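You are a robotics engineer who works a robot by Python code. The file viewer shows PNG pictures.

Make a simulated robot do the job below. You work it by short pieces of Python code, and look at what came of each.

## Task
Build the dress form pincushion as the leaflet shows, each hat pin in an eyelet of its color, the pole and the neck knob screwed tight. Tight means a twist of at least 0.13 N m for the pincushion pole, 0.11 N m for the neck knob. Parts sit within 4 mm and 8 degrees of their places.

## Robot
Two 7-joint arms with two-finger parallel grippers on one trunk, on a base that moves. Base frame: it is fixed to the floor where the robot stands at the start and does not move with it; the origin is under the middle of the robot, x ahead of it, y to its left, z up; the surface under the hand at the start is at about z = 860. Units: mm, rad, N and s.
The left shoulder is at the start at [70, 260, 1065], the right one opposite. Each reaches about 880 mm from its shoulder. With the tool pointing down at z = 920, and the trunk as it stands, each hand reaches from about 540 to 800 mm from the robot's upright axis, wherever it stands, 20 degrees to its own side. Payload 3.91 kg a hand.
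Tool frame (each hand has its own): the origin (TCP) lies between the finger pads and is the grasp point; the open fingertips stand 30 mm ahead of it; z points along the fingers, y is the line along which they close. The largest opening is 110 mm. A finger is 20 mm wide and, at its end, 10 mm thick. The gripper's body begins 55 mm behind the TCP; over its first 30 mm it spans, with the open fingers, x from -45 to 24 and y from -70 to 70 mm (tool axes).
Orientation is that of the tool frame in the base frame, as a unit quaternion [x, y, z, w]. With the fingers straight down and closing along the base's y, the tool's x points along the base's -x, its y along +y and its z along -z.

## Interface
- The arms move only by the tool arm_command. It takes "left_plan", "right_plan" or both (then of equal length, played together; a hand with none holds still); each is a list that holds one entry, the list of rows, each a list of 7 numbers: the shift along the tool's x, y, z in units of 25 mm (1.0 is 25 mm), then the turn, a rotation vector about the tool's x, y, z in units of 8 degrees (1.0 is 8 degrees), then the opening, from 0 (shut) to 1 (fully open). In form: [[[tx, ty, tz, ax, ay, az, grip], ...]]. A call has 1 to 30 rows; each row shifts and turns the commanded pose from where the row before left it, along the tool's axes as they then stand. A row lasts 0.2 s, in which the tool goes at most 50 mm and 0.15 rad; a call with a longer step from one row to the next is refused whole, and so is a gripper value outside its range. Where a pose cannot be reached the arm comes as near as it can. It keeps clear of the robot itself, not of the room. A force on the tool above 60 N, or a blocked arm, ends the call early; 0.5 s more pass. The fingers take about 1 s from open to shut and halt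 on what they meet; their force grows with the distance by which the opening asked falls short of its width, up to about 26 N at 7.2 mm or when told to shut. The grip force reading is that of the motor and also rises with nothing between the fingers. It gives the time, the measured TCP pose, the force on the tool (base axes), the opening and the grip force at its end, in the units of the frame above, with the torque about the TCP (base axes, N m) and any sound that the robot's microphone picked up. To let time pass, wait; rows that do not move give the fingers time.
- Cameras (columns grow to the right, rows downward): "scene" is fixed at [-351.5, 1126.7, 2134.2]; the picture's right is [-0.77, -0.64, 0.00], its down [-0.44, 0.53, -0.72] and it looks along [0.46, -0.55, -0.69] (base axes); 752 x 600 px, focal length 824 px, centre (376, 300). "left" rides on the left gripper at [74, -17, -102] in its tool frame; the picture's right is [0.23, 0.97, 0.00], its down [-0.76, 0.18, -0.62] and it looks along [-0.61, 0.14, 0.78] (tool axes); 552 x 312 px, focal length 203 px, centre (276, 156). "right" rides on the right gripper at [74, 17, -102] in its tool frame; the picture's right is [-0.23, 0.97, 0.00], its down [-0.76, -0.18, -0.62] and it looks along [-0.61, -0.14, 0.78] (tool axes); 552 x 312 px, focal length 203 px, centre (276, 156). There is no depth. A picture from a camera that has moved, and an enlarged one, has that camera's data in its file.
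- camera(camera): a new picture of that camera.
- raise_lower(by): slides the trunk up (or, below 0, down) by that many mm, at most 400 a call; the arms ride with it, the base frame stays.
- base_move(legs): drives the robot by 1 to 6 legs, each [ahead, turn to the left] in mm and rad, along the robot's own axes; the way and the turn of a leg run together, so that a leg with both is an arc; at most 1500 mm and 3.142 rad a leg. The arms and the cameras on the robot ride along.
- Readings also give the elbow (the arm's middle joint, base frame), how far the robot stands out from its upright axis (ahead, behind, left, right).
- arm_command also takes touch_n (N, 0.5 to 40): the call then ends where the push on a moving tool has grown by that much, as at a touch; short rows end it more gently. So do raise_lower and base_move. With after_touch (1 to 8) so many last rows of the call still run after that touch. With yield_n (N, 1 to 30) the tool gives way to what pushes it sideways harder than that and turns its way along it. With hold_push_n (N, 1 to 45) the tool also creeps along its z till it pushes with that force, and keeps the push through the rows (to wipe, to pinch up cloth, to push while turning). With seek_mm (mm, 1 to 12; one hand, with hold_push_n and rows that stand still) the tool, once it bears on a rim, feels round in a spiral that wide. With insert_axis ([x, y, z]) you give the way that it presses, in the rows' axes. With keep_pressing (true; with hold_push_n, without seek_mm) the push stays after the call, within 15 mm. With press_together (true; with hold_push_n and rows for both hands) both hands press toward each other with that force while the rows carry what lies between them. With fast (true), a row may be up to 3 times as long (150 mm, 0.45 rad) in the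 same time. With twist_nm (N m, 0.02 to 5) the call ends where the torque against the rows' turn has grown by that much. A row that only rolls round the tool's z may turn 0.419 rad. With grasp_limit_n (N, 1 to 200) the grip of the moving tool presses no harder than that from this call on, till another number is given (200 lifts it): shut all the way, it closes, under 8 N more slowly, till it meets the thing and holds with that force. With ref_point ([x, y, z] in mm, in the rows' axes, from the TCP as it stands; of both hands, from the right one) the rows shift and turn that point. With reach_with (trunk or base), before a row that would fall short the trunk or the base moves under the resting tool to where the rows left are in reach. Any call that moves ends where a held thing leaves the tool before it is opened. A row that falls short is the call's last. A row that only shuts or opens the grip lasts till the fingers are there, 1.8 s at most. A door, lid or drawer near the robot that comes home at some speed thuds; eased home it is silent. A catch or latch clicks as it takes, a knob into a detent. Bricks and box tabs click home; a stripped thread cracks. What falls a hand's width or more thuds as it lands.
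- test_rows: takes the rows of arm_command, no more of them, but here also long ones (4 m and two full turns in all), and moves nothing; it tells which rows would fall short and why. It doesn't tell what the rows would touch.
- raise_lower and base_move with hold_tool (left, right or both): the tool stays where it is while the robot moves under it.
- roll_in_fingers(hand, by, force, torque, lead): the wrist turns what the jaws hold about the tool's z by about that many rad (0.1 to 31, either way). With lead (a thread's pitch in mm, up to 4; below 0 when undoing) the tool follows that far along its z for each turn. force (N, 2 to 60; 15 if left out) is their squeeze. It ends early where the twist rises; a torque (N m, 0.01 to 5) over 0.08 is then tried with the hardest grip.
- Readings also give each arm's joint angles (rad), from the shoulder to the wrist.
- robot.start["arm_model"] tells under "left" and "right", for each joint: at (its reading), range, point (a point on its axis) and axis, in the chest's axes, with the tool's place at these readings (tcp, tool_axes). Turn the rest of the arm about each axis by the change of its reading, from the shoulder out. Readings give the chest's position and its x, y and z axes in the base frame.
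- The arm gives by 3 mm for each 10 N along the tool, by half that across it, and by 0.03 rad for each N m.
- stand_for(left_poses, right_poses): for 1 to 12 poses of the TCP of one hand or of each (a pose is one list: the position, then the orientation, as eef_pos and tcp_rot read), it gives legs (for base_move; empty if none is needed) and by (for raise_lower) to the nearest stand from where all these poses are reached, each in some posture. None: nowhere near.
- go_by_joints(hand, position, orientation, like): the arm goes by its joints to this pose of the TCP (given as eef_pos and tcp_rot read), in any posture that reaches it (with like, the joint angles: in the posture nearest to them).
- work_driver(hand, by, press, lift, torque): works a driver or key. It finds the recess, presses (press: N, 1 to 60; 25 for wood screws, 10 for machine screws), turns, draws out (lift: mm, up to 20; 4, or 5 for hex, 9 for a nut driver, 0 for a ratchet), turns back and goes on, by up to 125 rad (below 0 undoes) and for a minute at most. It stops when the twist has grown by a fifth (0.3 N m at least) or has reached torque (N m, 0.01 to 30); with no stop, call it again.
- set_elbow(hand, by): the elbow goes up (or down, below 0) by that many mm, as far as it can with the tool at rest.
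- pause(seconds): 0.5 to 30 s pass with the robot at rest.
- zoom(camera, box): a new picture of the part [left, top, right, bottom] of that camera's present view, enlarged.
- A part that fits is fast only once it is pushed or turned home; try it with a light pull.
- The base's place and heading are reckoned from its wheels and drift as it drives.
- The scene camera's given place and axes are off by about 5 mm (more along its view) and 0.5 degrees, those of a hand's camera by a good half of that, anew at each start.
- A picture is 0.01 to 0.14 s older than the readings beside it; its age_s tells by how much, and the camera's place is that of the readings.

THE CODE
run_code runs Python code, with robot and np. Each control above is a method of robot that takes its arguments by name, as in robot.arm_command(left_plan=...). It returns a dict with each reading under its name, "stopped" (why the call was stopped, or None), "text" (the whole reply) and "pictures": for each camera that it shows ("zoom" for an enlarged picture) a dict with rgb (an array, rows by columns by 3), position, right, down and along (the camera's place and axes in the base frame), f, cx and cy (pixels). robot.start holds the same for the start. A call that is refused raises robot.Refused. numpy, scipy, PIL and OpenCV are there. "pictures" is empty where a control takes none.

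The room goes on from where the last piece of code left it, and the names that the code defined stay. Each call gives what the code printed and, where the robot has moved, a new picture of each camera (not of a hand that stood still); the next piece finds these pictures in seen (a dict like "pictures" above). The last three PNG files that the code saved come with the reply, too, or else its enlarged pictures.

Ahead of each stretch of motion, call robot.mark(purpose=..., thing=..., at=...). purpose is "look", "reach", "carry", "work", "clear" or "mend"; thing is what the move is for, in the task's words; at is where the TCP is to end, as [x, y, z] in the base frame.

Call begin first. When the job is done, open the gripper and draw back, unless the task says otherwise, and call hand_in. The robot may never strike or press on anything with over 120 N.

Request:
begin()

```text
The code runs in /workdir/runs/start0.
time: 0.0
left_eef_pos: [355.7, 471.8, 1117.2]
left_tcp_rot: [0.0, 1.0, -0.001, 0.0]
left_ft_force: [0.4, 0.0, 0.6]
left_moment: [-0.01, -0.01, 0.0]
left_opening: 110.1
left_grasp_force: 0.0
left_joint angles: [0.003, 2.466, 0.22, 1.925, -1.346, 0.895, 2.136]
left_elbow: [98.5, 492.1, 1363.3]
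right_eef_pos: [456.7, 11.3, 1163.6]
right_tcp_rot: [0.001, 1.0, -0.001, 0.0]
right_ft_force: [0.2, -0.4, 1.0]
right_moment: [0.0, 0.0, 0.0]
right_opening: 109.9
right_grasp_force: 0.0
right_joint angles: [2.742, -0.159, -2.286, 1.417, -0.728, 1.271, -2.998]
right_elbow: [230.2, -178.1, 1396.9]
trunk travel left (down, up): [-575.0, 365.0]
robot x, y, heading: [1.0, 0.2, 0.003]
stands out: [502.0, 284.0, 572.0, 325.0]
chest position: [-0.2, 0.4, 1063.7]
chest axes: [[1.0, 0.0, -0.0001], [0.0, 1.0, -0.0002], [0.0001, 0.0002, 1.0]]
at 0 s; pictures: scene, right, left
```

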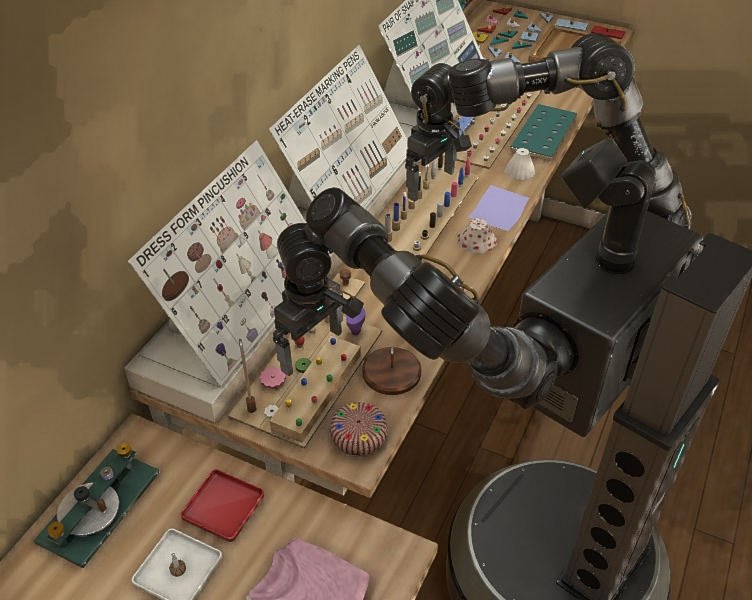

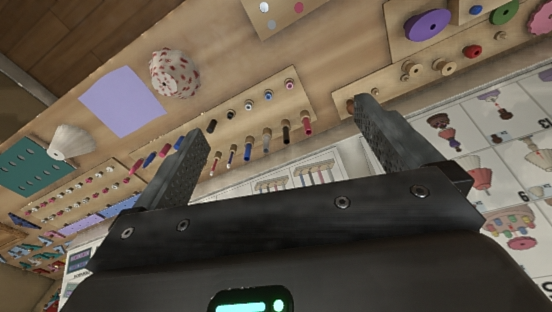

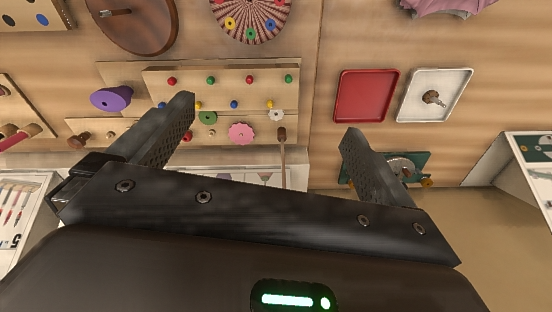

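```python
from PIL import Image
def save(p, name):
    Image.fromarray(np.asarray(p['rgb']).astype(np.uint8)).save(name)
r=robot.zoom(camera='scene', box=[120,130,330,400]); save(r['pictures']['zoom'],'z1.png'); print(r['text'])
r=robot.zoom(camera='scene', box=[220,290,430,470]); save(r['pictures']['zoom'],'z2.png')
print({k:v for k,v in r['pictures']['zoom'].items() if k!='rgb'}, r['pictures']['zoom']['rgb'].shape)
print(robot.start.keys())
print(robot.start['arm_model'])
```

```text
2.22 times; it has an f, cx and cy of its own
{'position': array([-351.5, 1126.7, 2134.2]), 'right': array([-0.7667, -0.642 ,  0.    ]), 'down': array([-0.4437,  0.5299, -0.7227]), 'along': array([ 0.464 , -0.5541, -0.6911]), 'f': 2747.5, 'cx': 546.0, 'cy': 33.3, 'age_s': 0.08} (600, 752, 3)
dict_keys(['stopped', 'text', 'time', 'left_eef_pos', 'left_tcp_rot', 'left_ft_force', 'left_moment', 'left_opening', 'left_grasp_force', 'left_joint angles', 'left_elbow', 'right_eef_pos', 'right_tcp_rot', 'right_ft_force', 'right_moment', 'right_opening', 'right_grasp_force', 'right_joint angles', 'right_elbow', 'trunk travel left (down, up)', 'robot x, y, heading', 'stands out', 'chest position', 'chest axes', 'pictures', 'arm_model'])
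{'left': {'at': [0.00419, 2.46615, 0.21939, 1.92457, -1.34652, 0.8957, 2.13663], 'range': [[-1.15192, 2.96706], [-0.40143, 2.56563], [-2.56563, 2.56563], [0.03491, 2.51327], [-1.46608, 1.46608], [-2.00713, 2.00713], [-3.00197, 3.00197]], 'point': [[69.9, 187.6, 0.1], [69.9, 259.9, 0.1], [69.5, 330.9, 88.8], [98.9, 491.2, 299.9], [321.9, 420.3, 291.8], [354.3, 471.4, 243.4], [354.3, 471.4, 188.4]], 'axis': [[0.0, -1.0, -0.0002], [1.0, 0.0, 0.0043], [0.0033, -0.625, -0.7806], [0.2202, 0.7619, -0.6091], [-0.3348, -0.5275, -0.7808], [-0.8442, 0.536, -0.0001], [-0.0002, -0.0002, 1.0]], 'slides': [False, False, False, False, False, False, False], 'tcp': [354.4, 471.4, 53.4], 'tool_axes': [[-1.0, -0.0002, -0.0002], [-0.0002, 1.0, 0.0002], [0.0002, 0.0002, -1.0]]}, 'right': {'at': [2.74278, -0.159, -2.28673, 1.41686, -0.7278, 1.2699, -2.9983], 'range': [[-1.15192, 2.96706], [-0.40143, 2.56563], [-2.56563, 2.56563], [0.03491, 2.51327], [-1.46608, 1.46608], [-2.00713, 2.00713], [-3.00197, 3.00197]], 'point': [[69.9, -188.0, 0.0], [69.9, -260.4, 0.0], [113.4, -242.4, 103.3], [232.3, -177.4, 333.0], [383.1, 0.4, 311.4], [456.4, 10.9, 288.4], [456.4, 11.0, 233.4]], 'axis': [[0.0, -1.0, -0.0002], [0.9216, 0.0001, -0.3883], [0.3834, 0.1582, 0.91], [-0.7356, 0.648, 0.1973], [0.2932, 0.042, 0.9551], [-0.1429, 0.9897, 0.0003], [0.0002, 0.0004, -1.0]], 'slides': [False, False, False, False, False, False, False], 'tcp': [456.4, 11.0, 98.4], 'tool_axes': [[-1.0, -0.0002, -0.0002], [-0.0002, 1.0, 0.0004], [0.0002, 0.0004, -1.0]]}}
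at 0 s; pictures: z1.png, z2.png
```

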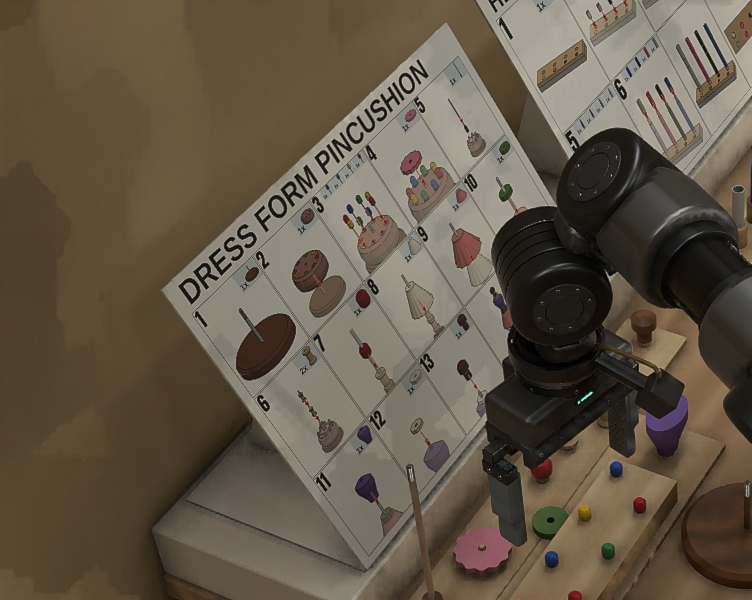

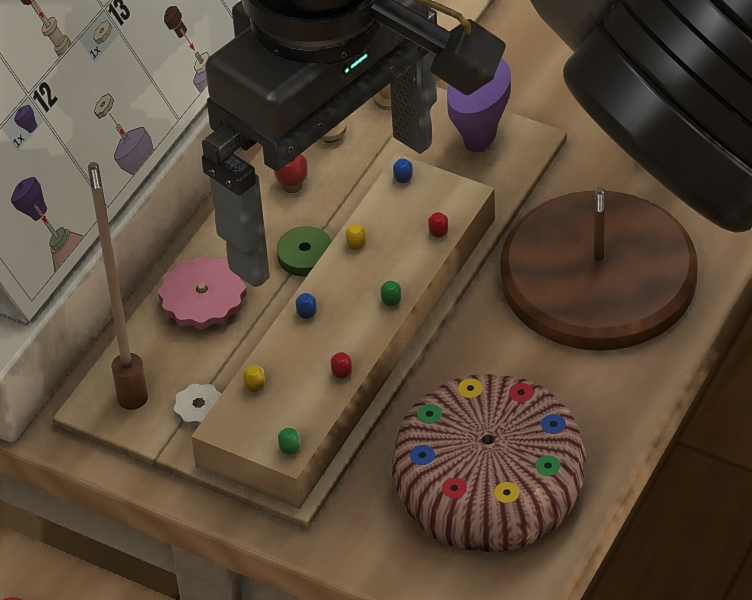

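```python
def zs(cam, box, name):
    r=robot.zoom(camera=cam, box=box); save(r['pictures']['zoom'],name); return r['pictures']['zoom']
zs('scene',[130,215,230,315],'z1.png')
zs('scene',[190,150,290,250],'z2.png')
zs('scene',[160,280,270,390],'z3.png')
```

```text
at 0 s; pictures: z1.png, z2.png, z3.png
```

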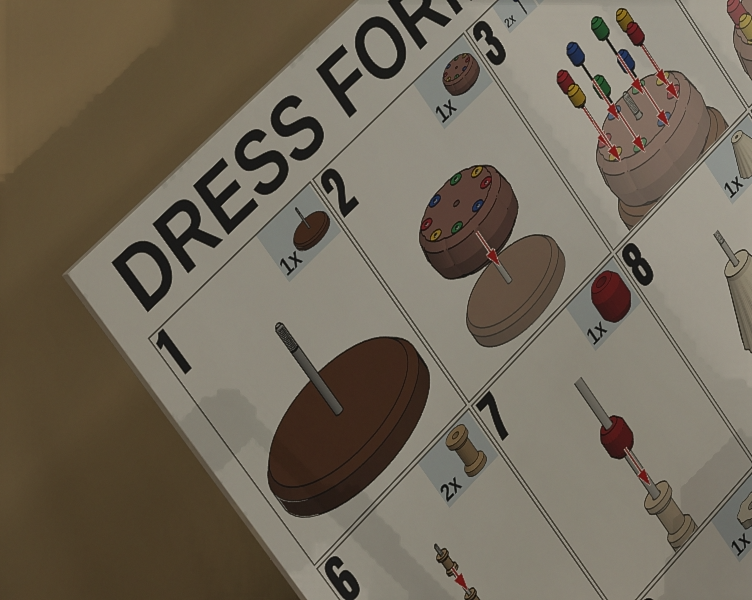

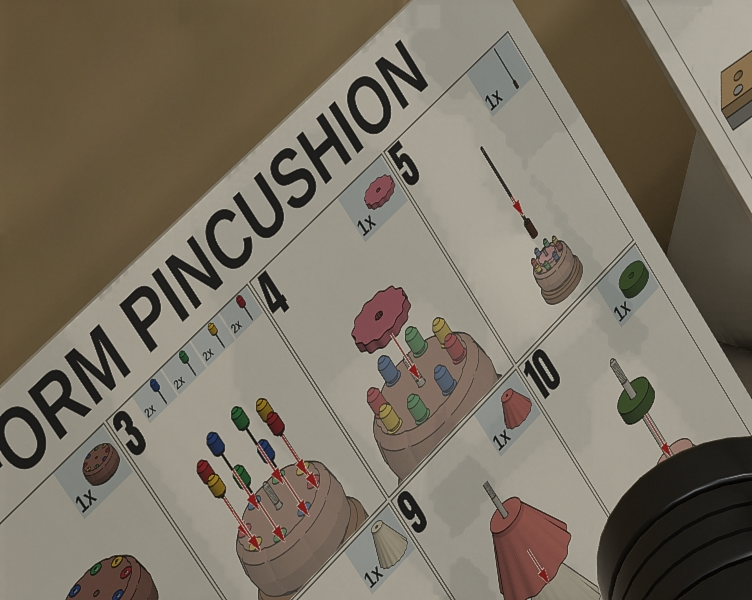

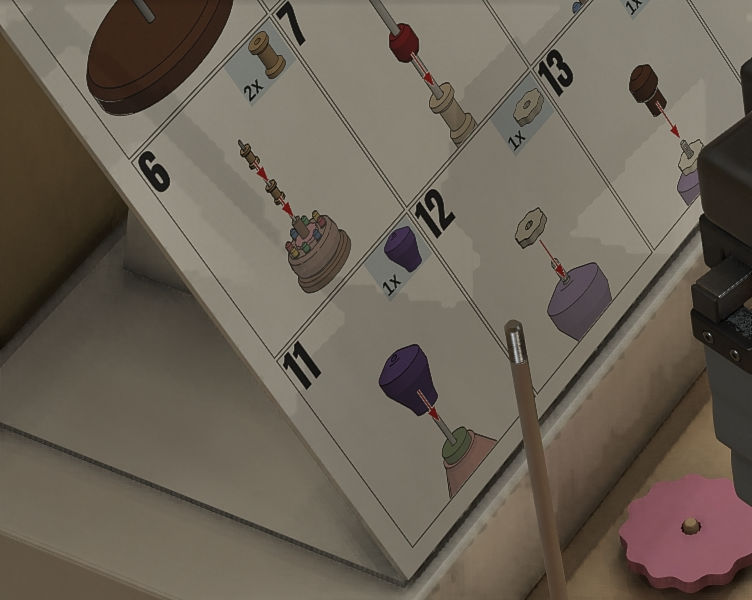

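```python
zs('scene',[215,205,305,295],'z1.png')
zs('right',[400,70,552,250],'z2.png')
zs('left',[40,0,320,190],'z3.png')
```

```text
at 0 s; pictures: z1.png, z2.png, z3.png
```

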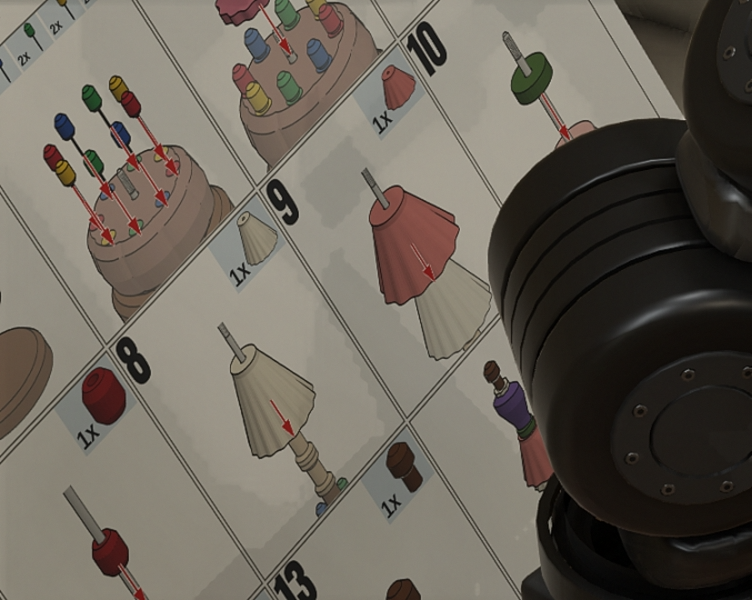

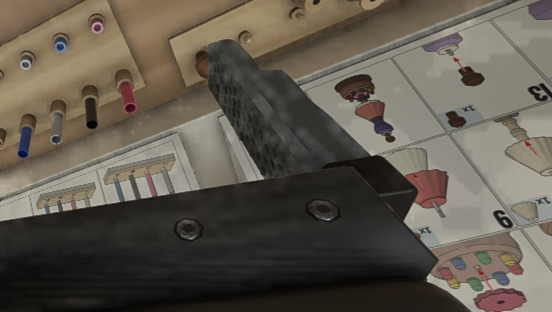

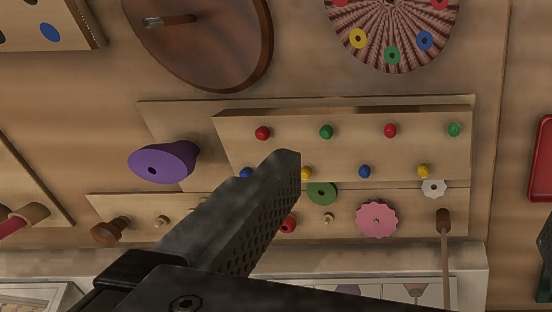

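```python
zs('scene',[440,110,580,270],'z1.png')
zs('right',[30,20,250,190],'z2.png')
zs('right',[320,0,552,130],'z3.png')
```

```text
at 0 s; pictures: z1.png, z2.png, z3.png
```

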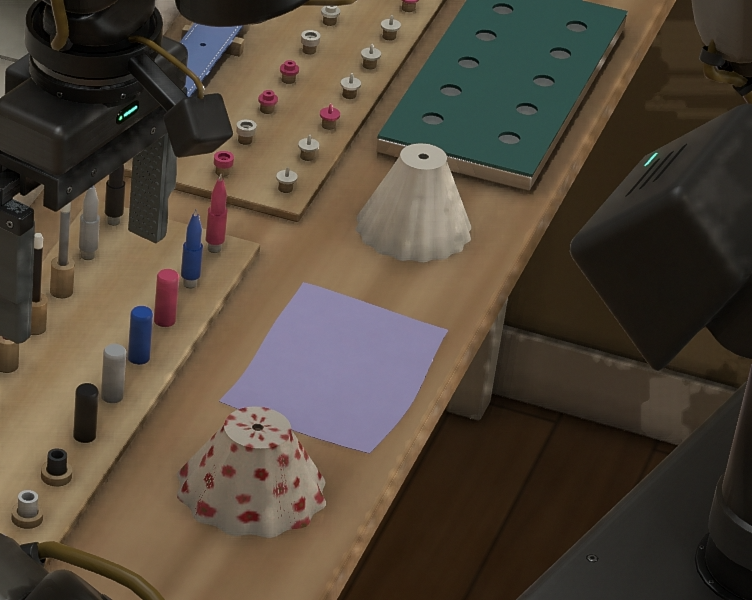

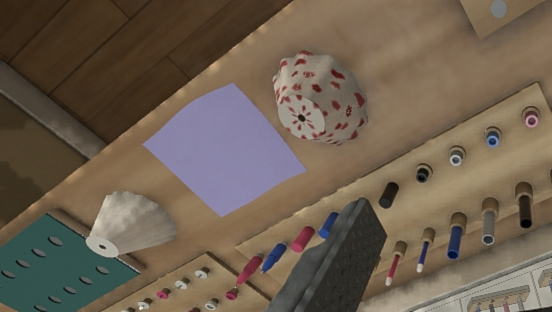

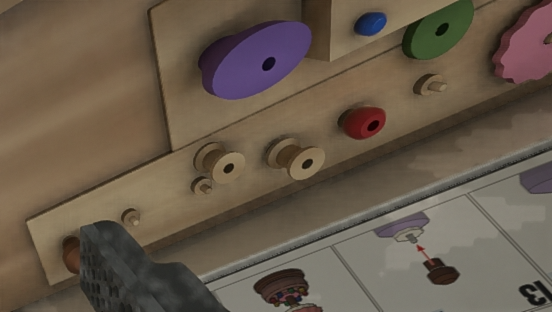

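```python
import cv2
from scipy.spatial.transform import Rotation as R
np.set_printoptions(precision=2, suppress=True, linewidth=150)
def ray(p,u,v):
    d=np.array(p['along'])+np.array(p['right'])*(u-p['cx'])/p['f']+np.array(p['down'])*(v-p['cy'])/p['f']
    return np.array(p['position'],float), d/np.linalg.norm(d)
def hit(p,u,v,z):
    o,d=ray(p,u,v); return o+d*(z-o[2])/d[2]
def proj(p,X):
    X=np.array(X,float)-np.array(p['position'])
    zz=X@np.array(p['along'])
    return np.stack([p['cx']+p['f']*(X@np.array(p['right']))/zz, p['cy']+p['f']*(X@np.array(p['down']))/zz],-1)
def tri(*obs):
    A=np.zeros((3,3));b=np.zeros(3);rs=[]
    for p,u,v in obs:
        o,d=ray(p,u,v);M=np.eye(3)-np.outer(d,d);A+=M;b+=M@o;rs.append((o,d,M))
    X=np.linalg.solve(A,b)
    return X,[round(float(np.linalg.norm(M@(X-o))),1) for o,d,M in rs]
S1=zs('scene',[225,330,345,450],'z1.png')
S2=zs('scene',[310,335,430,465],'z2.png')
S3=zs('scene',[280,255,400,375],'z3.png')
```

```text
at 0 s; pictures: z1.png, z2.png, z3.png
```

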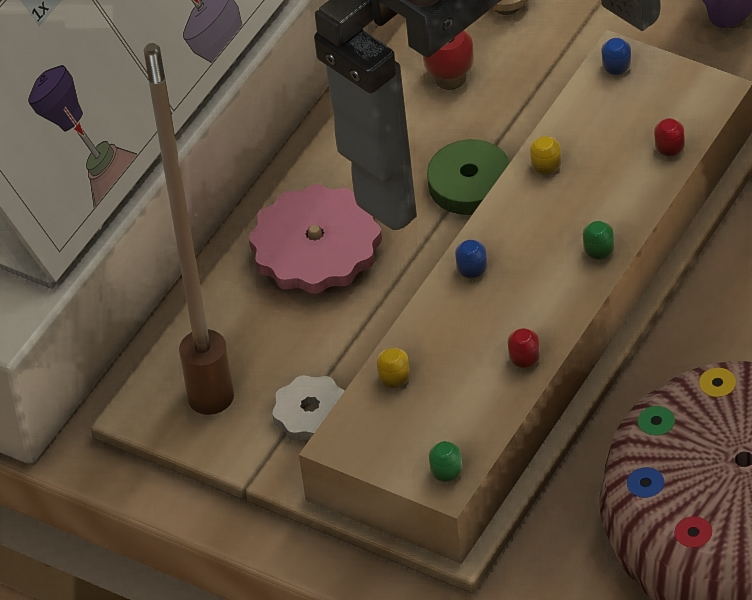

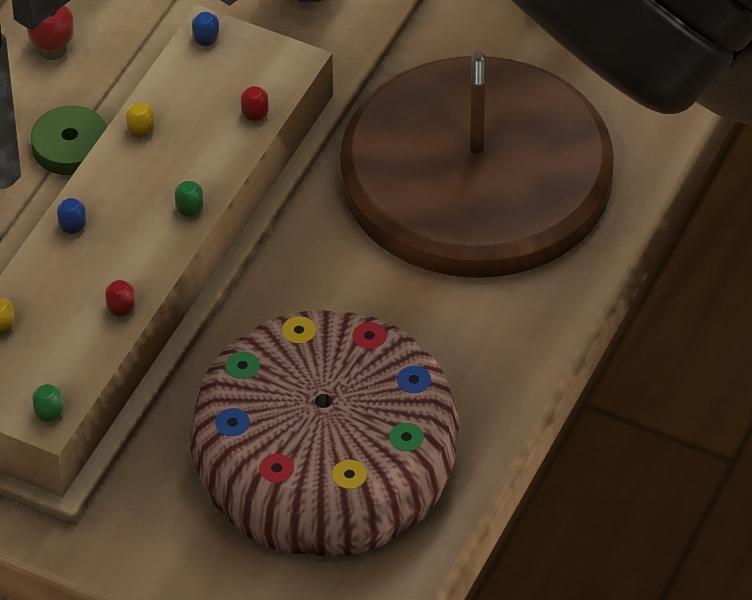

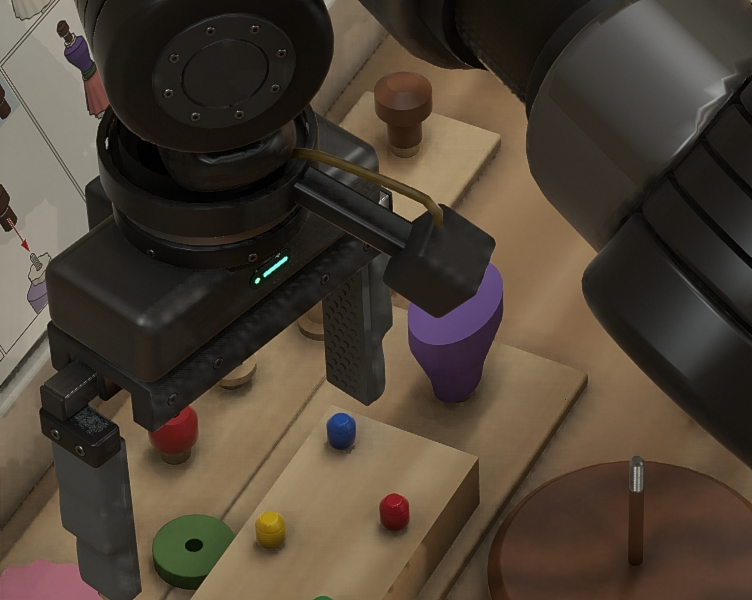

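```python
L1=zs('left',[170,50,320,200],'z1.png')
L2=zs('left',[70,0,310,70],'z2.png')
L3=zs('left',[50,60,200,170],'z3.png')
```

```text
at 0 s; pictures: z1.png, z2.png, z3.png
```

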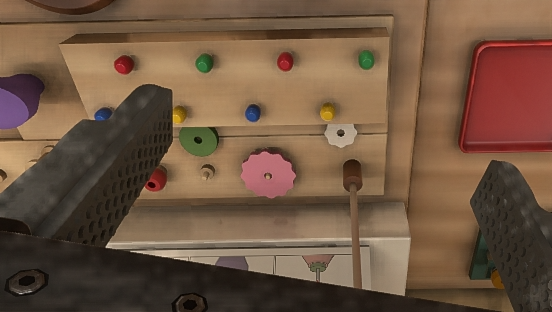

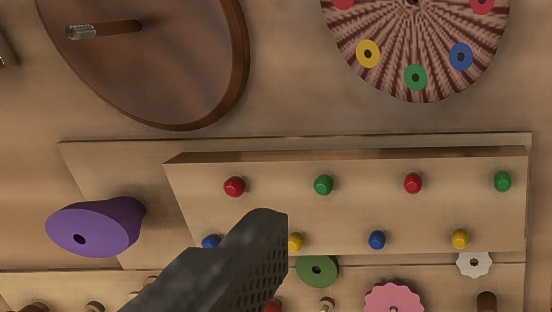

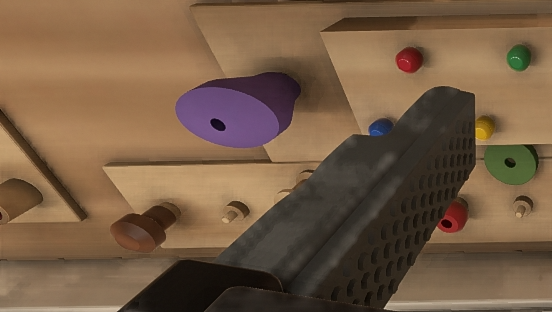

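```python
pairs={
'pin r1':((S1,669,136),(L1,124,64)),'pin g1':((S1,598,239),(L1,205,63)),'pin r2':((S1,523,347),(L1,285,61)),'pin g2':((S1,445,460),(L1,366,60)),
'pin b1':((S1,616,55),(L1,103,116)),'pin y1':((S1,545,154),(L1,178,115)),'pin b2':((S1,470,258),(L1,253,113)),'pin y2':((S1,393,367),(L1,328,111)),
'green':((S1,469,170),(L1,198,140)),'pink':((S1,314,231),(L1,268,176)),'white':((S1,311,404),(L1,341,133)),
'eye y':((S2,299,329),(L2,368,54)),'eye g':((S2,242,365),(L2,415,77)),'eye b':((S2,232,422),(L2,461,56)),'c':((S2,323,401),(L2,412,-1)),
'stud top':((S2,478,55),(L2,68,32)),'stud bot':((S2,477,149),(L2,139,25)),
'knob top':((S3,403,88),(L3,133,236)),
'poleblk top':((S1,203,345),(L1,353,184)),
'blk corner':((S1,459,514),(L1,388,38)),'blk corner2':((S3,478,458),(L1,60,43)),
'board corner':((S1,473,586),(L1,394,16)),'board corner2':((S3,587,376),(L2,58,142)),
}
for k,v in pairs.items(): print(k,*tri(*v))
```

```text
pin r1 [401.66 334.16 936.21] [5.1, 5.1]
pin g1 [391.51 385.92 929.19] [4.4, 4.4]
pin r2 [380.87 438.87 921.94] [3.6, 3.6]
pin g2 [368.65 494.17 917.88] [3.5, 3.5]
pin b1 [426.93 332.8  965.79] [3.6, 3.6]
pin y1 [428.95 372.59 940.7 ] [3.3, 3.3]
pin b2 [421.81 422.74 928.63] [2.8, 2.8]
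pin y2 [410.83 476.55 922.07] [2.5, 2.5]
green [462.63 380.85 914.03] [2.3, 2.3]
pink [489.03 439.96 908.76] [0.9, 0.9]
white [440.52 493.79 892.91] [2.5, 2.5]
eye y [319.43 401.32 912.11] [5.8, 5.8]
eye g [324.57 429.41 912.63] [5.0, 5.0]
eye b [308.88 452.89 911.68] [4.9, 4.9]
c [289.89 420.87 907.87] [6.0, 6.0]
stud top [348.31 246.5  923.17] [5.8, 5.8]
stud bot [344.31 254.1  871.82] [7.0, 7.0]
knob top [618.6   88.51 864.11] [6.6, 6.6]
poleblk top [474.57 512.48 917.65] [0.9, 0.9]
blk corner [352.14 505.6  910.89] [4.1, 4.1]
blk corner2 [407.02 279.94 914.69] [6.7, 6.7]
board corner [343.63 510.38 878.98] [4.4, 4.4]
board corner2 [450.94 152.05 827.67] [6.1, 6.1]
at 0 s; pictures: none, as the robot has not moved
```

```python
R1=zs('right',[400,0,552,86],'z1.png')
R2=zs('right',[320,40,472,126],'z2.png')
R3=zs('right',[230,0,382,86],'z3.png')
```

```text
at 0 s; pictures: z1.png, z2.png, z3.png
```

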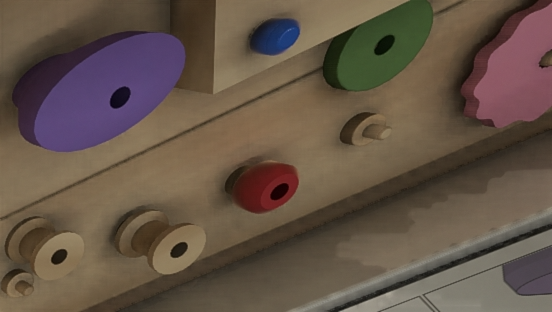

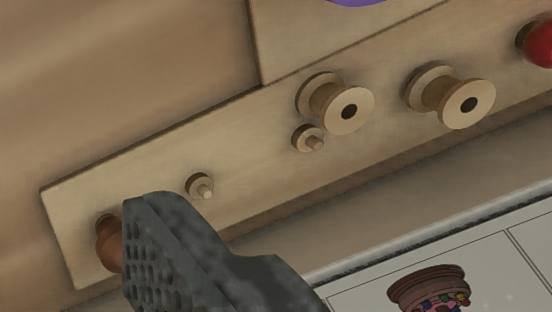

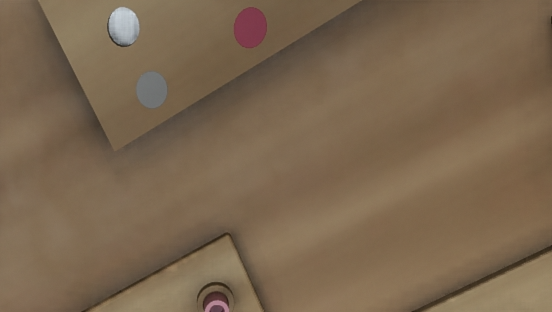

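```python
pairs={
'bodice':((R1,120,97),(L3,218,124)),
'green':((R1,384,44),(L3,510,162)),
'bead':((R1,280,191),(L3,447,224)),
'peg':((R1,385,133),(L3,520,212)),
'peg2':((R2,206,192),(L3,227,219)),
'pinb1':((R1,276,36),(L3,380,129)),
'pinkpeg':((R1,549,61),(L1,268,176)),
'board2 corner':((R2,41,189),(L3,104,165)),
}
for k,v in pairs.items(): print(k,*tri(*v))
print('spools', hit(R1,179,250,900), hit(R1,59,257,900))
for nm,(u,v) in dict(cush=(323,401),stud=(477,149)).items():
    for z in (860,875,900,910): print(nm,z,hit(S2,u,v,z))
print(hit(L2,139,25,875), hit(L2,412,-1,905))
print('edge',hit(S2,480,590,860),hit(S2,735,125,860))
S0=robot.start['pictures']['scene']; R0=robot.start['pictures']['right']; L0=robot.start['pictures']['left']
Sk=zs('scene',[440,110,580,270],'z1.png'); Rk=zs('right',[30,20,250,190],'z2.png')
print('skirt',tri((Sk,258,427),(Rk,301,118)),'petti',tri((Sk,424,156),(Rk,102,246)))
```

```text
bodice [468.54 233.07 931.5 ] [1.3, 1.3]
green [487.5  372.34 878.06] [1.0, 1.0]
bead [534.65 335.93 895.18] [0.8, 0.8]
peg [522.37 381.6  884.34] [1.8, 1.8]
peg2 [573.64 182.86 884.25] [0.8, 0.8]
pinb1 [466.95 304.51 905.6 ] [1.3, 1.3]
pinkpeg [508.67 439.01 883.47] [1.4, 1.4]
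board2 corner [558.73 100.44 868.34] [0.9, 0.9]
spools [550.97 295.29 900.  ] [541.32 240.39 900.  ]
cush 860 [310.63 388.76 860.  ]
cush 875 [302.84 397.45 875.  ]
cush 900 [289.85 411.93 900.  ]
cush 910 [284.65 417.72 910.  ]
stud 860 [350.1  237.89 860.  ]
stud 875 [341.84 248.35 875.  ]
stud 900 [328.07 265.79 900.  ]
stud 910 [322.57 272.77 910.  ]
[345.5  263.42 875.  ] [294.26 424.87 905.  ]
edge [200.09 420.28 860.  ] [270.3  152.32 860.  ]
skirt (array([ 451.77, -194.15,  918.1 ]), [10.0, 10.0]) petti (array([ 569.97, -601.38,  858.18]), [5.8, 5.8])
at 0 s; pictures: z1.png, z2.png
```

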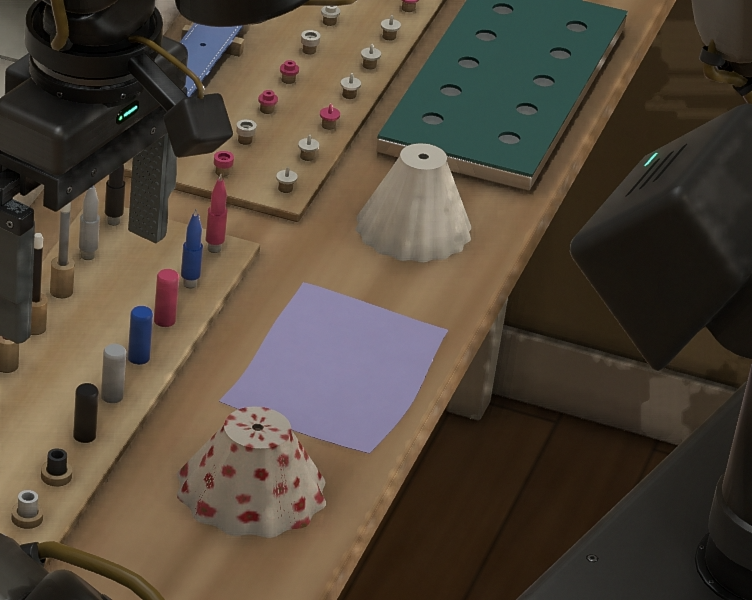

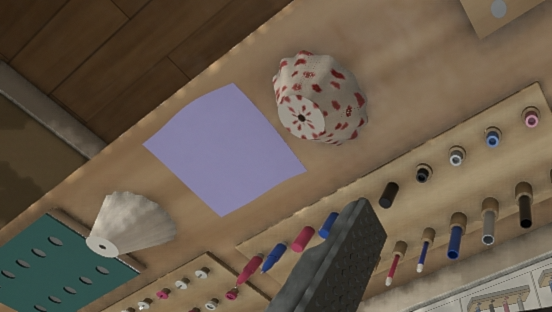

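```python
AM=robot.start['arm_model']
ST=dict(robot.start)
def fk(hand,q,chest=None,full=False):
    m=AM[hand]; Rm=np.eye(3); t=np.zeros(3); pts=[];axs=[]
    for i in range(7):
        a=np.array(m['axis'][i]);a=a/np.linalg.norm(a);p=np.array(m['point'][i])
        pts.append(Rm@p+t);axs.append(Rm@a)
        Ri=R.from_rotvec(a*(q[i]-m['at'][i])).as_matrix()
        t=t+Rm@(p-Ri@p); Rm=Rm@Ri
    c=np.array(ST['chest position']) if chest is None else np.array(chest)
    P=Rm@np.array(m['tcp'])+t+c; Rt=Rm@np.array(m['tool_axes']).T
    if full: return P,Rt,np.array(pts)+c,np.array(axs)
    return P,Rt
def Rdown(yaw=0,tilt=0):
    # yaw: about base z (deg); tilt>0: fingers point forward (camera side goes under)
    return R.from_euler('z',yaw,degrees=True).as_matrix()@R.from_euler('y',-tilt,degrees=True).as_matrix()@np.diag([-1.,1,-1])
def ik(hand,P,Rt,q0,chest=None,it=100):
    rng=np.array(AM[hand]['range']); q=np.array(q0,float)
    for k in range(it):
        p,Rm,pts,axs=fk(hand,q,chest,True)
        e=np.r_[(P-p)/300,R.from_matrix(Rt@Rm.T).as_rotvec()]
        if np.linalg.norm(e)<1e-4: break
        J=np.r_[np.cross(axs,p-pts).T/300,axs.T]
        free=np.ones(7,bool)
        for _ in range(3):
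            Jf=J*free
            dq=Jf.T@np.linalg.solve(Jf@Jf.T+1e-3*np.eye(6),e)
            bad=((q+dq<rng[:,0])&(dq<0)&(q<=rng[:,0]+1e-6))|((q+dq>rng[:,1])&(dq>0)&(q>=rng[:,1]-1e-6))
            if not bad.any(): break
            free&=~bad
        dq*=min(1,0.3/max(1e-9,np.abs(dq).max()))
        q=np.clip(q+dq,rng[:,0],rng[:,1])
    return q,np.linalg.norm(e)
def pose(hand,st=None):
    st=st or ST
    return np.array(st[hand+'_eef_pos'],float),R.from_quat(st[hand+'_tcp_rot']).as_matrix()
def rows_from(p0,R0,seq):
    rows=[]
    for p,Rm,g in seq:
        t=R0.T@(np.array(p)-p0)/25; a=R.from_matrix(R0.T@Rm).as_rotvec()/np.radians(8)
        rows.append([float(x) for x in t]+[float(x) for x in a]+[float(g)])
        p0=np.array(p,float);R0=Rm
    return rows
def test(hand,seq):
    p0,R0=pose(hand)
    r=robot.test_rows(**{hand+'_plan':[rows_from(p0,R0,[(p,Rm,1) for p,Rm in seq])]})
    return r['text']
print(fk('left',ST['left_joint angles']))
for yaw in (0,15,45,-30,-75):
    print(yaw,test('left',[([294,425,1000],Rdown(yaw)),([294,425,895],Rdown(yaw)),([294,425,980],Rdown(yaw)),([345,262,980],Rdown(yaw)),([345,262,910],Rdown(yaw)),([345,262,1200],Rdown(yaw))]))
print(S2['f'])
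```

```text
(array([ 354.42,  471.69, 1116.75]), array([[-1.,  0., -0.],
       [ 0.,  1.,  0.],
       [ 0.,  0., -1.]]))
0 left hand would fall short: row 2, 4, 5, 6 (row 2: joint 2, 4 at its end (1 is at the shoulder); short by 31.0 mm and 0.0 rad; the last pose is in reach with the trunk moved by 50.0 mm; with reach_with the robot looks for a place from which the rows are in reach)
15 left hand would fall short: row 2, 4, 5, 6 (row 2: joint 2, 4 at its end (1 is at the shoulder); short by 31.0 mm and 0.0 rad; the last pose is in reach with the trunk moved by 100.0 mm; with reach_with the robot looks for a place from which the rows are in reach)
45 left hand would fall short: row 1, 2, 3, 4, 5, 6 (row 1: joint 7 at its end (1 is at the shoulder); short by 47.0 mm and 0.279 rad; the last pose is in reach with the trunk moved by 50.0 mm; with reach_with the robot looks for a place from which the rows are in reach)
-30 left hand would fall short: row 2, 5, 6 (row 2: joint 2, 4 at its end (1 is at the shoulder); short by 24.0 mm and 0.0 rad; the last pose is in reach with the trunk moved by 50.0 mm; with reach_with the robot looks for a place from which the rows are in reach)
-75 left hand would fall short: row 2, 5, 6 (row 2: joint 2, 4 at its end (1 is at the shoulder); short by 30.0 mm and 0.0 rad; the last pose is in reach with the trunk moved by 50.0 mm; with reach_with the robot looks for a place from which the rows are in reach)
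3804.2
at 0 s; pictures: scene
```

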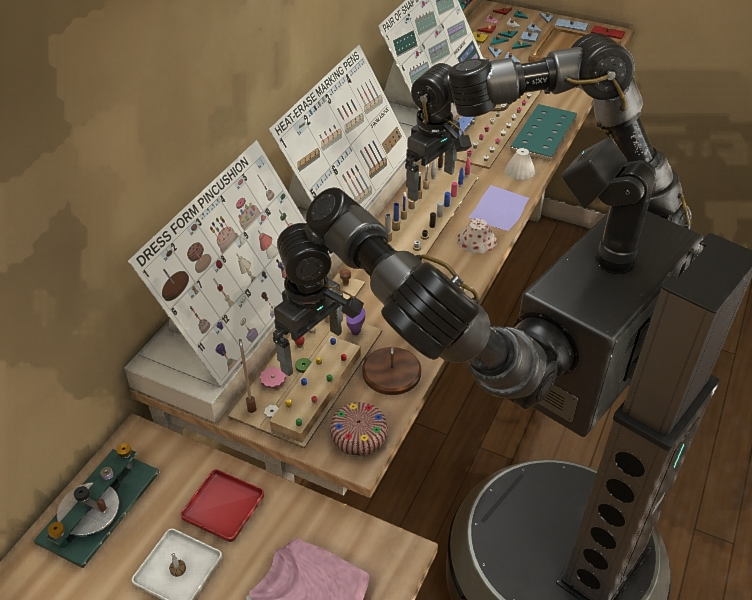

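```python
from scipy.optimize import minimize
def best(hand,P,Rt,chest,q0s):
    rng=np.array(AM[hand]['range']); out=None
    for q0 in q0s:
        q,e=ik(hand,np.array(P,float),Rt,q0,chest)
        if e>1e-3: continue
        # null-space ascent of margin
        for k in range(40):
            p,Rm,pts,axs=fk(hand,q,chest,True)
            J=np.r_[np.cross(axs,p-pts).T/300,axs.T]
            n=np.linalg.svd(J)[2][-1]
            m=lambda q:np.min(np.minimum(q-rng[:,0],rng[:,1]-q))
            c=[m(q+s*n) for s in (-.06,0,.06)]
            i=int(np.argmax(c))
            if i==1: break
            q2,e2=ik(hand,np.array(P,float),Rt,q+(i-1)*.06*n,chest,10)
            if e2>1e-3: break
            q=q2
        mm=np.min(np.minimum(q-rng[:,0],rng[:,1]-q))
        if out is None or mm>out[0]: out=(mm,q)
    return out
keys={'cush':([294,425,895],0),'base':([345,262,915],0),'pin':([370,500,920],0),'pink':([509,439,900],0),'top':([345,262,1200],0),'knob':([590,130,900],0)}
q0=ST['left_joint angles']
import time;t0=time.time()
for back in (0,100,200):
  for up in (-100,0,100,200,300):
    ch=[-back,0,1064+up]; s=''
    for k,(P,y) in keys.items():
        o=best('left',P,Rdown(y),ch,[q0,[0.5,1.5,0,1.5,-1,0.8,2]])
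        s+=f' {k}:'+('  -- ' if o is None else f'{o[0]:.2f}({o[1][6]:.1f})')
    print(back,up,s)
print(time.time()-t0)
```

```text
0 -100  cush:0.07(2.6) base:  --  pin:0.26(2.2) pink:0.15(2.2) top:  --  knob:0.26(2.7)
0 0  cush:  --  base:  --  pin:0.38(2.3) pink:0.25(2.3) top:  --  knob:0.22(2.8)
0 100  cush:0.03(2.6) base:  --  pin:0.39(2.3) pink:0.28(2.3) top:  --  knob:0.24(2.8)
0 200  cush:0.12(2.5) base:  --  pin:0.28(2.4) pink:0.39(2.3) top:  --  knob:0.31(2.7)
0 300  cush:0.41(2.3) base:0.05(3.0) pin:0.50(2.1) pink:0.50(2.2) top:  --  knob:0.42(2.6)
100 -100  cush:0.27(2.5) base:0.06(2.9) pin:0.19(2.1) pink:0.06(1.9) top:  --  knob:  -- 
100 0  cush:0.30(2.6) base:  --  pin:0.31(2.2) pink:0.20(2.1) top:  --  knob:0.04(2.3)
100 100  cush:0.32(2.6) base:  --  pin:0.32(2.3) pink:0.29(2.1) top:  --  knob:0.20(2.3)
100 200  cush:0.37(2.5) base:0.11(2.9) pin:0.12(2.4) pink:0.38(2.1) top:0.07(2.9) knob:0.02(2.5)
100 300  cush:0.53(2.3) base:0.29(2.7) pin:  --  pink:0.47(1.9) top:  --  knob:0.23(0.3)
200 -100  cush:0.17(2.3) base:0.26(2.6) pin:0.02(1.8) pink:  --  top:  --  knob:  -- 
200 0  cush:0.26(2.4) base:0.27(2.7) pin:0.16(2.0) pink:  --  top:  --  knob:  -- 
200 100  cush:0.28(2.4) base:0.28(2.7) pin:0.26(2.0) pink:  --  top:0.16(2.5) knob:  -- 
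200 200  cush:0.39(2.3) base:0.34(2.7) pin:0.36(2.0) pink:  --  top:0.27(2.7) knob:  -- 
200 300  cush:0.51(2.2) base:0.45(2.5) pin:0.47(1.9) pink:  --  top:0.27(2.7) knob:  -- 
10.366420030593872
at 0 s; pictures: none, as the robot has not moved
```

```python
import copy
AMr={h:np.array(AM[h]['range']) for h in AM}
class Arm:
    def __init__(s,hand):
        m=AM[hand]; s.a=np.array(m['axis']);s.a/=np.linalg.norm(s.a,axis=1)[:,None];s.p=np.array(m['point']);s.at=np.array(m['at']);s.tcp=np.array(m['tcp']);s.T=np.array(m['tool_axes']).T;s.rng=AMr[hand]
        s.K=[np.array([[0,-a[2],a[1]],[a[2],0,-a[0]],[-a[1],a[0],0]]) for a in s.a]
    def fkb(s,Q):
        n=len(Q);Rm=np.tile(np.eye(3),(n,1,1));t=np.zeros((n,3));pts=[];axs=[]
        for i in range(7):
            pts.append(Rm@s.p[i]+t);axs.append(Rm@s.a[i])
            th=(Q[:,i]-s.at[i])[:,None,None];K=s.K[i]
            Ri=np.eye(3)+np.sin(th)*K+(1-np.cos(th))*(K@K)
            t=t+np.einsum('nij,nj->ni',Rm,s.p[i]-Ri@s.p[i]);Rm=Rm@Ri
        return Rm@s.tcp+t,Rm@s.T,np.stack(pts,1),np.stack(axs,1)
    def sols(s,P,Rt,n=60,seed=0,free7=True):
        rs=np.random.RandomState(seed);Q=rs.uniform(s.rng[:,0],s.rng[:,1],(n,7));lo=s.rng[:,0].copy();hi=s.rng[:,1].copy()
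        if free7: lo[6]=-9;hi[6]=9
        for k in range(45):
            p,Rm,pts,axs=s.fkb(Q)
            e=np.c_[(P-p)/300,R.from_matrix(Rt@Rm.transpose(0,2,1)).as_rotvec()]
            J=np.concatenate([np.cross(axs,p[:,None]-pts)/300,axs],2).transpose(0,2,1)
            dq=np.einsum('nji,nj->ni',J,np.linalg.solve(J@J.transpose(0,2,1)+2e-3*np.eye(6),e[...,None])[...,0])
            dq*=np.minimum(1,.5/np.abs(dq).max(1).clip(1e-9))[:,None]
            Q=np.clip(Q+dq,lo,hi)
        ok=np.linalg.norm(e,axis=1)<3e-3
        Q=Q[ok];Q[:,6]=(Q[:,6]+np.pi)%(2*np.pi)-np.pi
        m=np.minimum(Q-lo,hi-Q)[:,:6].min(1) if len(Q) else np.array([])
        return Q,m
ARM={h:Arm(h) for h in AM}
def marg(hand,P,Rt,bx,by,hd,up,branch=None):
    Rb=R.from_euler('z',hd,degrees=True).as_matrix()
    Q,m=ARM[hand].sols(Rb.T@(np.array(P,float)-[bx,by,1064+up]),Rb.T@Rt,n=80)
    if branch is not None and len(Q):
        k=branch(Q);Q=Q[k];m=m[k]
    if not len(Q): return None
    i=np.argmax(m);return m[i],Q[i]
keysL={'cush':[294,425,895],'base':[345,262,915],'pin':[370,500,920],'pole':[500,505,1070],'pink':[509,439,900],'mid':[345,262,1050],'top':[345,262,1200],'bod':[468,233,920],'knob':[590,130,900]}
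keysR={'base':[345,262,915],'top':[345,262,1200],'bod':[468,233,920],'knob':[590,130,900],'skirt':[452,-194,910],'pet':[520,-480,910],'pin':[370,500,920]}
t0=time.time()
for bx,hd in ((0,0),(-80,0),(-150,0),(0,20),(-80,20)):
  for up in (0,150,300):
    s=''
    for hand,ks in (('left',keysL),('right',keysR)):
      s+=' | '
      for k,P in ks.items():
        o=marg(hand,P,Rdown(0),bx,0,hd,up,(lambda Q:Q[:,5]>0))
        s+=f' {k}:'+(' -- ' if o is None else f'{o[0]:.2f}')
    print(bx,hd,up,s)
print(time.time()-t0)
```

```text
0 0 0  |  cush:0.00 base: --  pin:0.38 pole:0.43 pink:0.31 mid:0.11 top: --  bod:0.07 knob:0.27 |  base: --  top: --  bod: --  knob: --  skirt:0.20 pet:0.37 pin: -- 
0 0 150  |  cush: --  base: --  pin:0.42 pole:0.42 pink:0.30 mid: --  top:0.11 bod:0.31 knob:0.29 |  base: --  top: --  bod: --  knob: --  skirt:0.39 pet:0.40 pin: -- 
0 0 300  |  cush: --  base: --  pin: --  pole:0.44 pink:0.38 mid: --  top: --  bod: --  knob:0.43 |  base: --  top: --  bod: --  knob: --  skirt: --  pet:0.50 pin: -- 
-80 0 0  |  cush:0.23 base:0.12 pin:0.41 pole:0.20 pink:0.32 mid:0.00 top:0.05 bod:0.28 knob:0.20 |  base: --  top: --  bod: --  knob: --  skirt:0.36 pet:0.34 pin: -- 
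-80 0 150  |  cush: --  base: --  pin:0.42 pole:0.37 pink:0.35 mid:0.13 top:0.00 bod:0.28 knob:0.30 |  base: --  top: --  bod: --  knob: --  skirt:0.22 pet:0.38 pin: -- 
-80 0 300  |  cush: --  base: --  pin:0.21 pole:0.40 pink:0.47 mid: --  top:0.13 bod:0.31 knob: --  |  base: --  top: --  bod: --  knob: --  skirt:0.31 pet:0.47 pin: -- 
-150 0 0  |  cush:0.27 base:0.05 pin:0.39 pole: --  pink:0.22 mid:0.00 top:0.00 bod:0.17 knob: --  |  base: --  top: --  bod: --  knob: --  skirt:0.23 pet: --  pin: -- 
-150 0 150  |  cush:0.30 base:0.36 pin:0.39 pole:0.10 pink:0.30 mid:0.07 top:0.00 bod:0.25 knob: --  |  base: --  top: --  bod: --  knob: --  skirt:0.24 pet:0.05 pin: -- 
-150 0 300  |  cush: --  base: --  pin:0.49 pole:0.22 pink: --  mid:0.33 top:0.07 bod:0.44 knob: --  |  base: --  top: --  bod: --  knob: --  skirt:0.45 pet: --  pin: -- 
0 20 0  |  cush:0.18 base:0.32 pin:0.23 pole: --  pink:0.30 mid:0.25 top:0.15 bod:0.41 knob: --  |  base:0.08 top:0.04 bod:0.16 knob:0.32 skirt:0.06 pet:0.57 pin: -- 
0 20 150  |  cush: --  base:0.34 pin:0.26 pole:0.22 pink:0.35 mid:0.31 top:0.25 bod:0.41 knob: --  |  base:0.05 top:0.07 bod:0.17 knob:0.39 skirt: --  pet:0.57 pin: -- 
0 20 300  |  cush: --  base: --  pin:0.08 pole:0.31 pink:0.42 mid:0.02 top:0.31 bod:0.43 knob: --  |  base: --  top:0.08 bod:0.06 knob:0.36 skirt: --  pet:0.11 pin: -- 
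-80 20 0  |  cush:0.25 base:0.43 pin:0.15 pole: --  pink: --  mid:0.32 top:0.00 bod:0.30 knob: --  |  base:0.10 top:0.05 bod:0.12 knob:0.14 skirt:0.14 pet:0.56 pin: -- 
-80 20 150  |  cush:0.37 base:0.43 pin:0.36 pole: --  pink:0.11 mid:0.45 top:0.32 bod:0.31 knob: --  |  base:0.11 top:0.05 bod:0.14 knob:0.22 skirt:0.13 pet:0.41 pin: -- 
-80 20 300  |  cush: --  base:0.02 pin:0.45 pole: --  pink: --  mid:0.43 top:0.45 bod:0.25 knob: --  |  base: --  top:0.11 bod:0.01 knob: --  skirt: --  pet:0.50 pin: -- 
29.182311058044434
at 0 s; pictures: none, as the robot has not moved
```

```python
print('table2 corner',hit(S0,437,543,860),'table1 corner',hit(S0,370,490,860))
keysL={'cush':[294,425,895],'base':[345,262,915],'pin':[370,500,920],'pole':[500,505,1070],'pink':[509,439,900],'mid':[345,262,1050],'top':[345,262,1200],'bead':[535,336,900],'sp':[541,240,900],'knob':[590,130,900]}
keysR={'base':[345,262,915],'mid':[345,262,1050],'top':[345,262,1200],'sp':[541,240,900],'knob':[590,130,900],'skirt':[452,-194,910],'pet':[520,-480,910]}
t0=time.time()
for back,hd in ((0,15),(0,25),(0,35),(-60,15),(-60,25),(60,25),(60,35)):
  bx,by=-back*np.cos(np.radians(hd)),-back*np.sin(np.radians(hd))
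  for up in (100,250):
    s=''
    for hand,ks in (('left',keysL),('right',keysR)):
      s+=' | '
      for k,P in ks.items():
        o=marg(hand,P,Rdown(0),bx,by,hd,up)
        s+=f' {k}:'+(' -- ' if o is None else f'{o[0]:.2f}'+('n' if o[1][5]<0 else ''))
    print(back,hd,up,s)
print(time.time()-t0)
```

```text
table2 corner [ 38.07 499.05 860.  ] table1 corner [194.16 491.95 860.  ]
0 15 100  |  cush:0.21n base:0.24 pin:0.26 pole:0.21 pink:0.34 mid:0.24 top:0.04 bead:0.31 sp:0.38 knob:0.14 |  base: --  mid: --  top: --  sp: --  knob:0.22 skirt:0.14 pet:0.54
0 15 250  |  cush:0.41n base:0.36n pin:0.41n pole:0.30 pink:0.40 mid:0.25 top:0.24 bead:0.40 sp:0.42 knob:0.11n |  base: --  mid: --  top: --  sp: --  knob:0.24 skirt:0.35n pet:0.43n
0 25 100  |  cush:0.32 base:0.42 pin:0.32 pole:0.13 pink:0.32 mid:0.43 top:0.24 bead:0.36 sp:0.22 knob: --  |  base:0.15 mid:0.18 top:0.14 sp:0.23 knob:0.29 skirt:0.01n pet:0.61
0 25 250  |  cush:0.43n base:0.43n pin:0.40 pole:0.23 pink:0.34 mid:0.42 top:0.43 bead:0.30 sp:0.14 knob: --  |  base:0.14n mid:0.15 top:0.18 sp:0.23 knob:0.28 skirt:0.25n pet:0.77
0 35 100  |  cush:0.32 base:0.36 pin:0.36 pole:0.04n pink:0.19 mid:0.44 top:0.38 bead:0.05n sp: --  knob: --  |  base:0.28 mid:0.24 top:0.31 sp:0.34 knob:0.30 skirt: --  pet:0.60
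0 35 250  |  cush:0.44n base:0.37n pin:0.42 pole:0.25n pink:0.23n mid:0.30 top:0.44 bead:0.07n sp: --  knob: --  |  base:0.30n mid:0.33 top:0.24 sp:0.37 knob:0.38 skirt:0.15n pet:0.73
-60 15 100  |  cush:0.01n base:0.04n pin:0.25 pole:0.17 pink:0.30 mid:0.04 top:0.19 bead:0.39 sp:0.42 knob:0.23 |  base: --  mid: --  top:0.03 sp:0.10 knob:0.30 skirt: --  pet:0.52
-60 15 250  |  cush:0.27n base:0.26n pin:0.41n pole:0.18 pink:0.44 mid:0.05n top:0.04 bead:0.40n sp:0.43 knob:0.22 |  base: --  mid: --  top: --  sp:0.04n knob:0.26 skirt:0.19n pet:0.42n
-60 25 100  |  cush:0.15n base:0.21 pin:0.30 pole:0.24 pink:0.38 mid:0.23 top:0.21 bead:0.37 sp:0.30 knob: --  |  base:0.13 mid:0.19 top:0.21 sp:0.32 knob:0.38 skirt: --  pet:0.52
-60 25 250  |  cush:0.38n base:0.41n pin:0.41n pole:0.33 pink:0.39 mid:0.23 top:0.23 bead:0.43 sp:0.26 knob: --  |  base:0.12n mid:0.13 top:0.19 sp:0.22n knob:0.23n skirt:0.09n pet:0.71n
60 25 100  |  cush:0.35 base:0.43 pin:0.33 pole:0.07n pink:0.28n mid:0.39 top:0.29 bead:0.21n sp:0.09n knob: --  |  base:0.13 mid:0.14 top:0.05 sp:0.12n knob:0.12 skirt:0.21 pet:0.55
60 25 250  |  cush:0.44n base:0.43n pin:0.43 pole:0.26n pink:0.35n mid:0.38 top:0.39 bead:0.21n sp:0.08n knob: --  |  base:0.11n mid:0.13 top:0.14 sp:0.13n knob:0.32n skirt:0.34n pet:0.44
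60 35 100  |  cush:0.33 base:0.37 pin:0.33 pole: --  pink:0.14n mid:0.38 top:0.33 bead: --  sp: --  knob: --  |  base:0.32 mid:0.31 top:0.24 sp:0.28 knob:0.30 skirt:0.07n pet:0.65
60 35 250  |  cush:0.44 base:0.37 pin:0.39 pole: --  pink: --  mid:0.36 top:0.38 bead: --  sp: --  knob: --  |  base:0.27 mid:0.31 top:0.31 sp:0.31 knob:0.30 skirt:0.30n pet:0.80
28.61944556236267
at 0 s; pictures: none, as the robot has not moved
```

```python
Sc=zs('scene',[309,388,409,468],'z1.png')
Sb=zs('scene',[342,330,442,410],'z2.png')
Sp=zs('scene',[205,335,315,423],'z3.png')
print(Sc['f'])
```

```text
6181.8
at 0 s; pictures: z1.png, z2.png, z3.png
```

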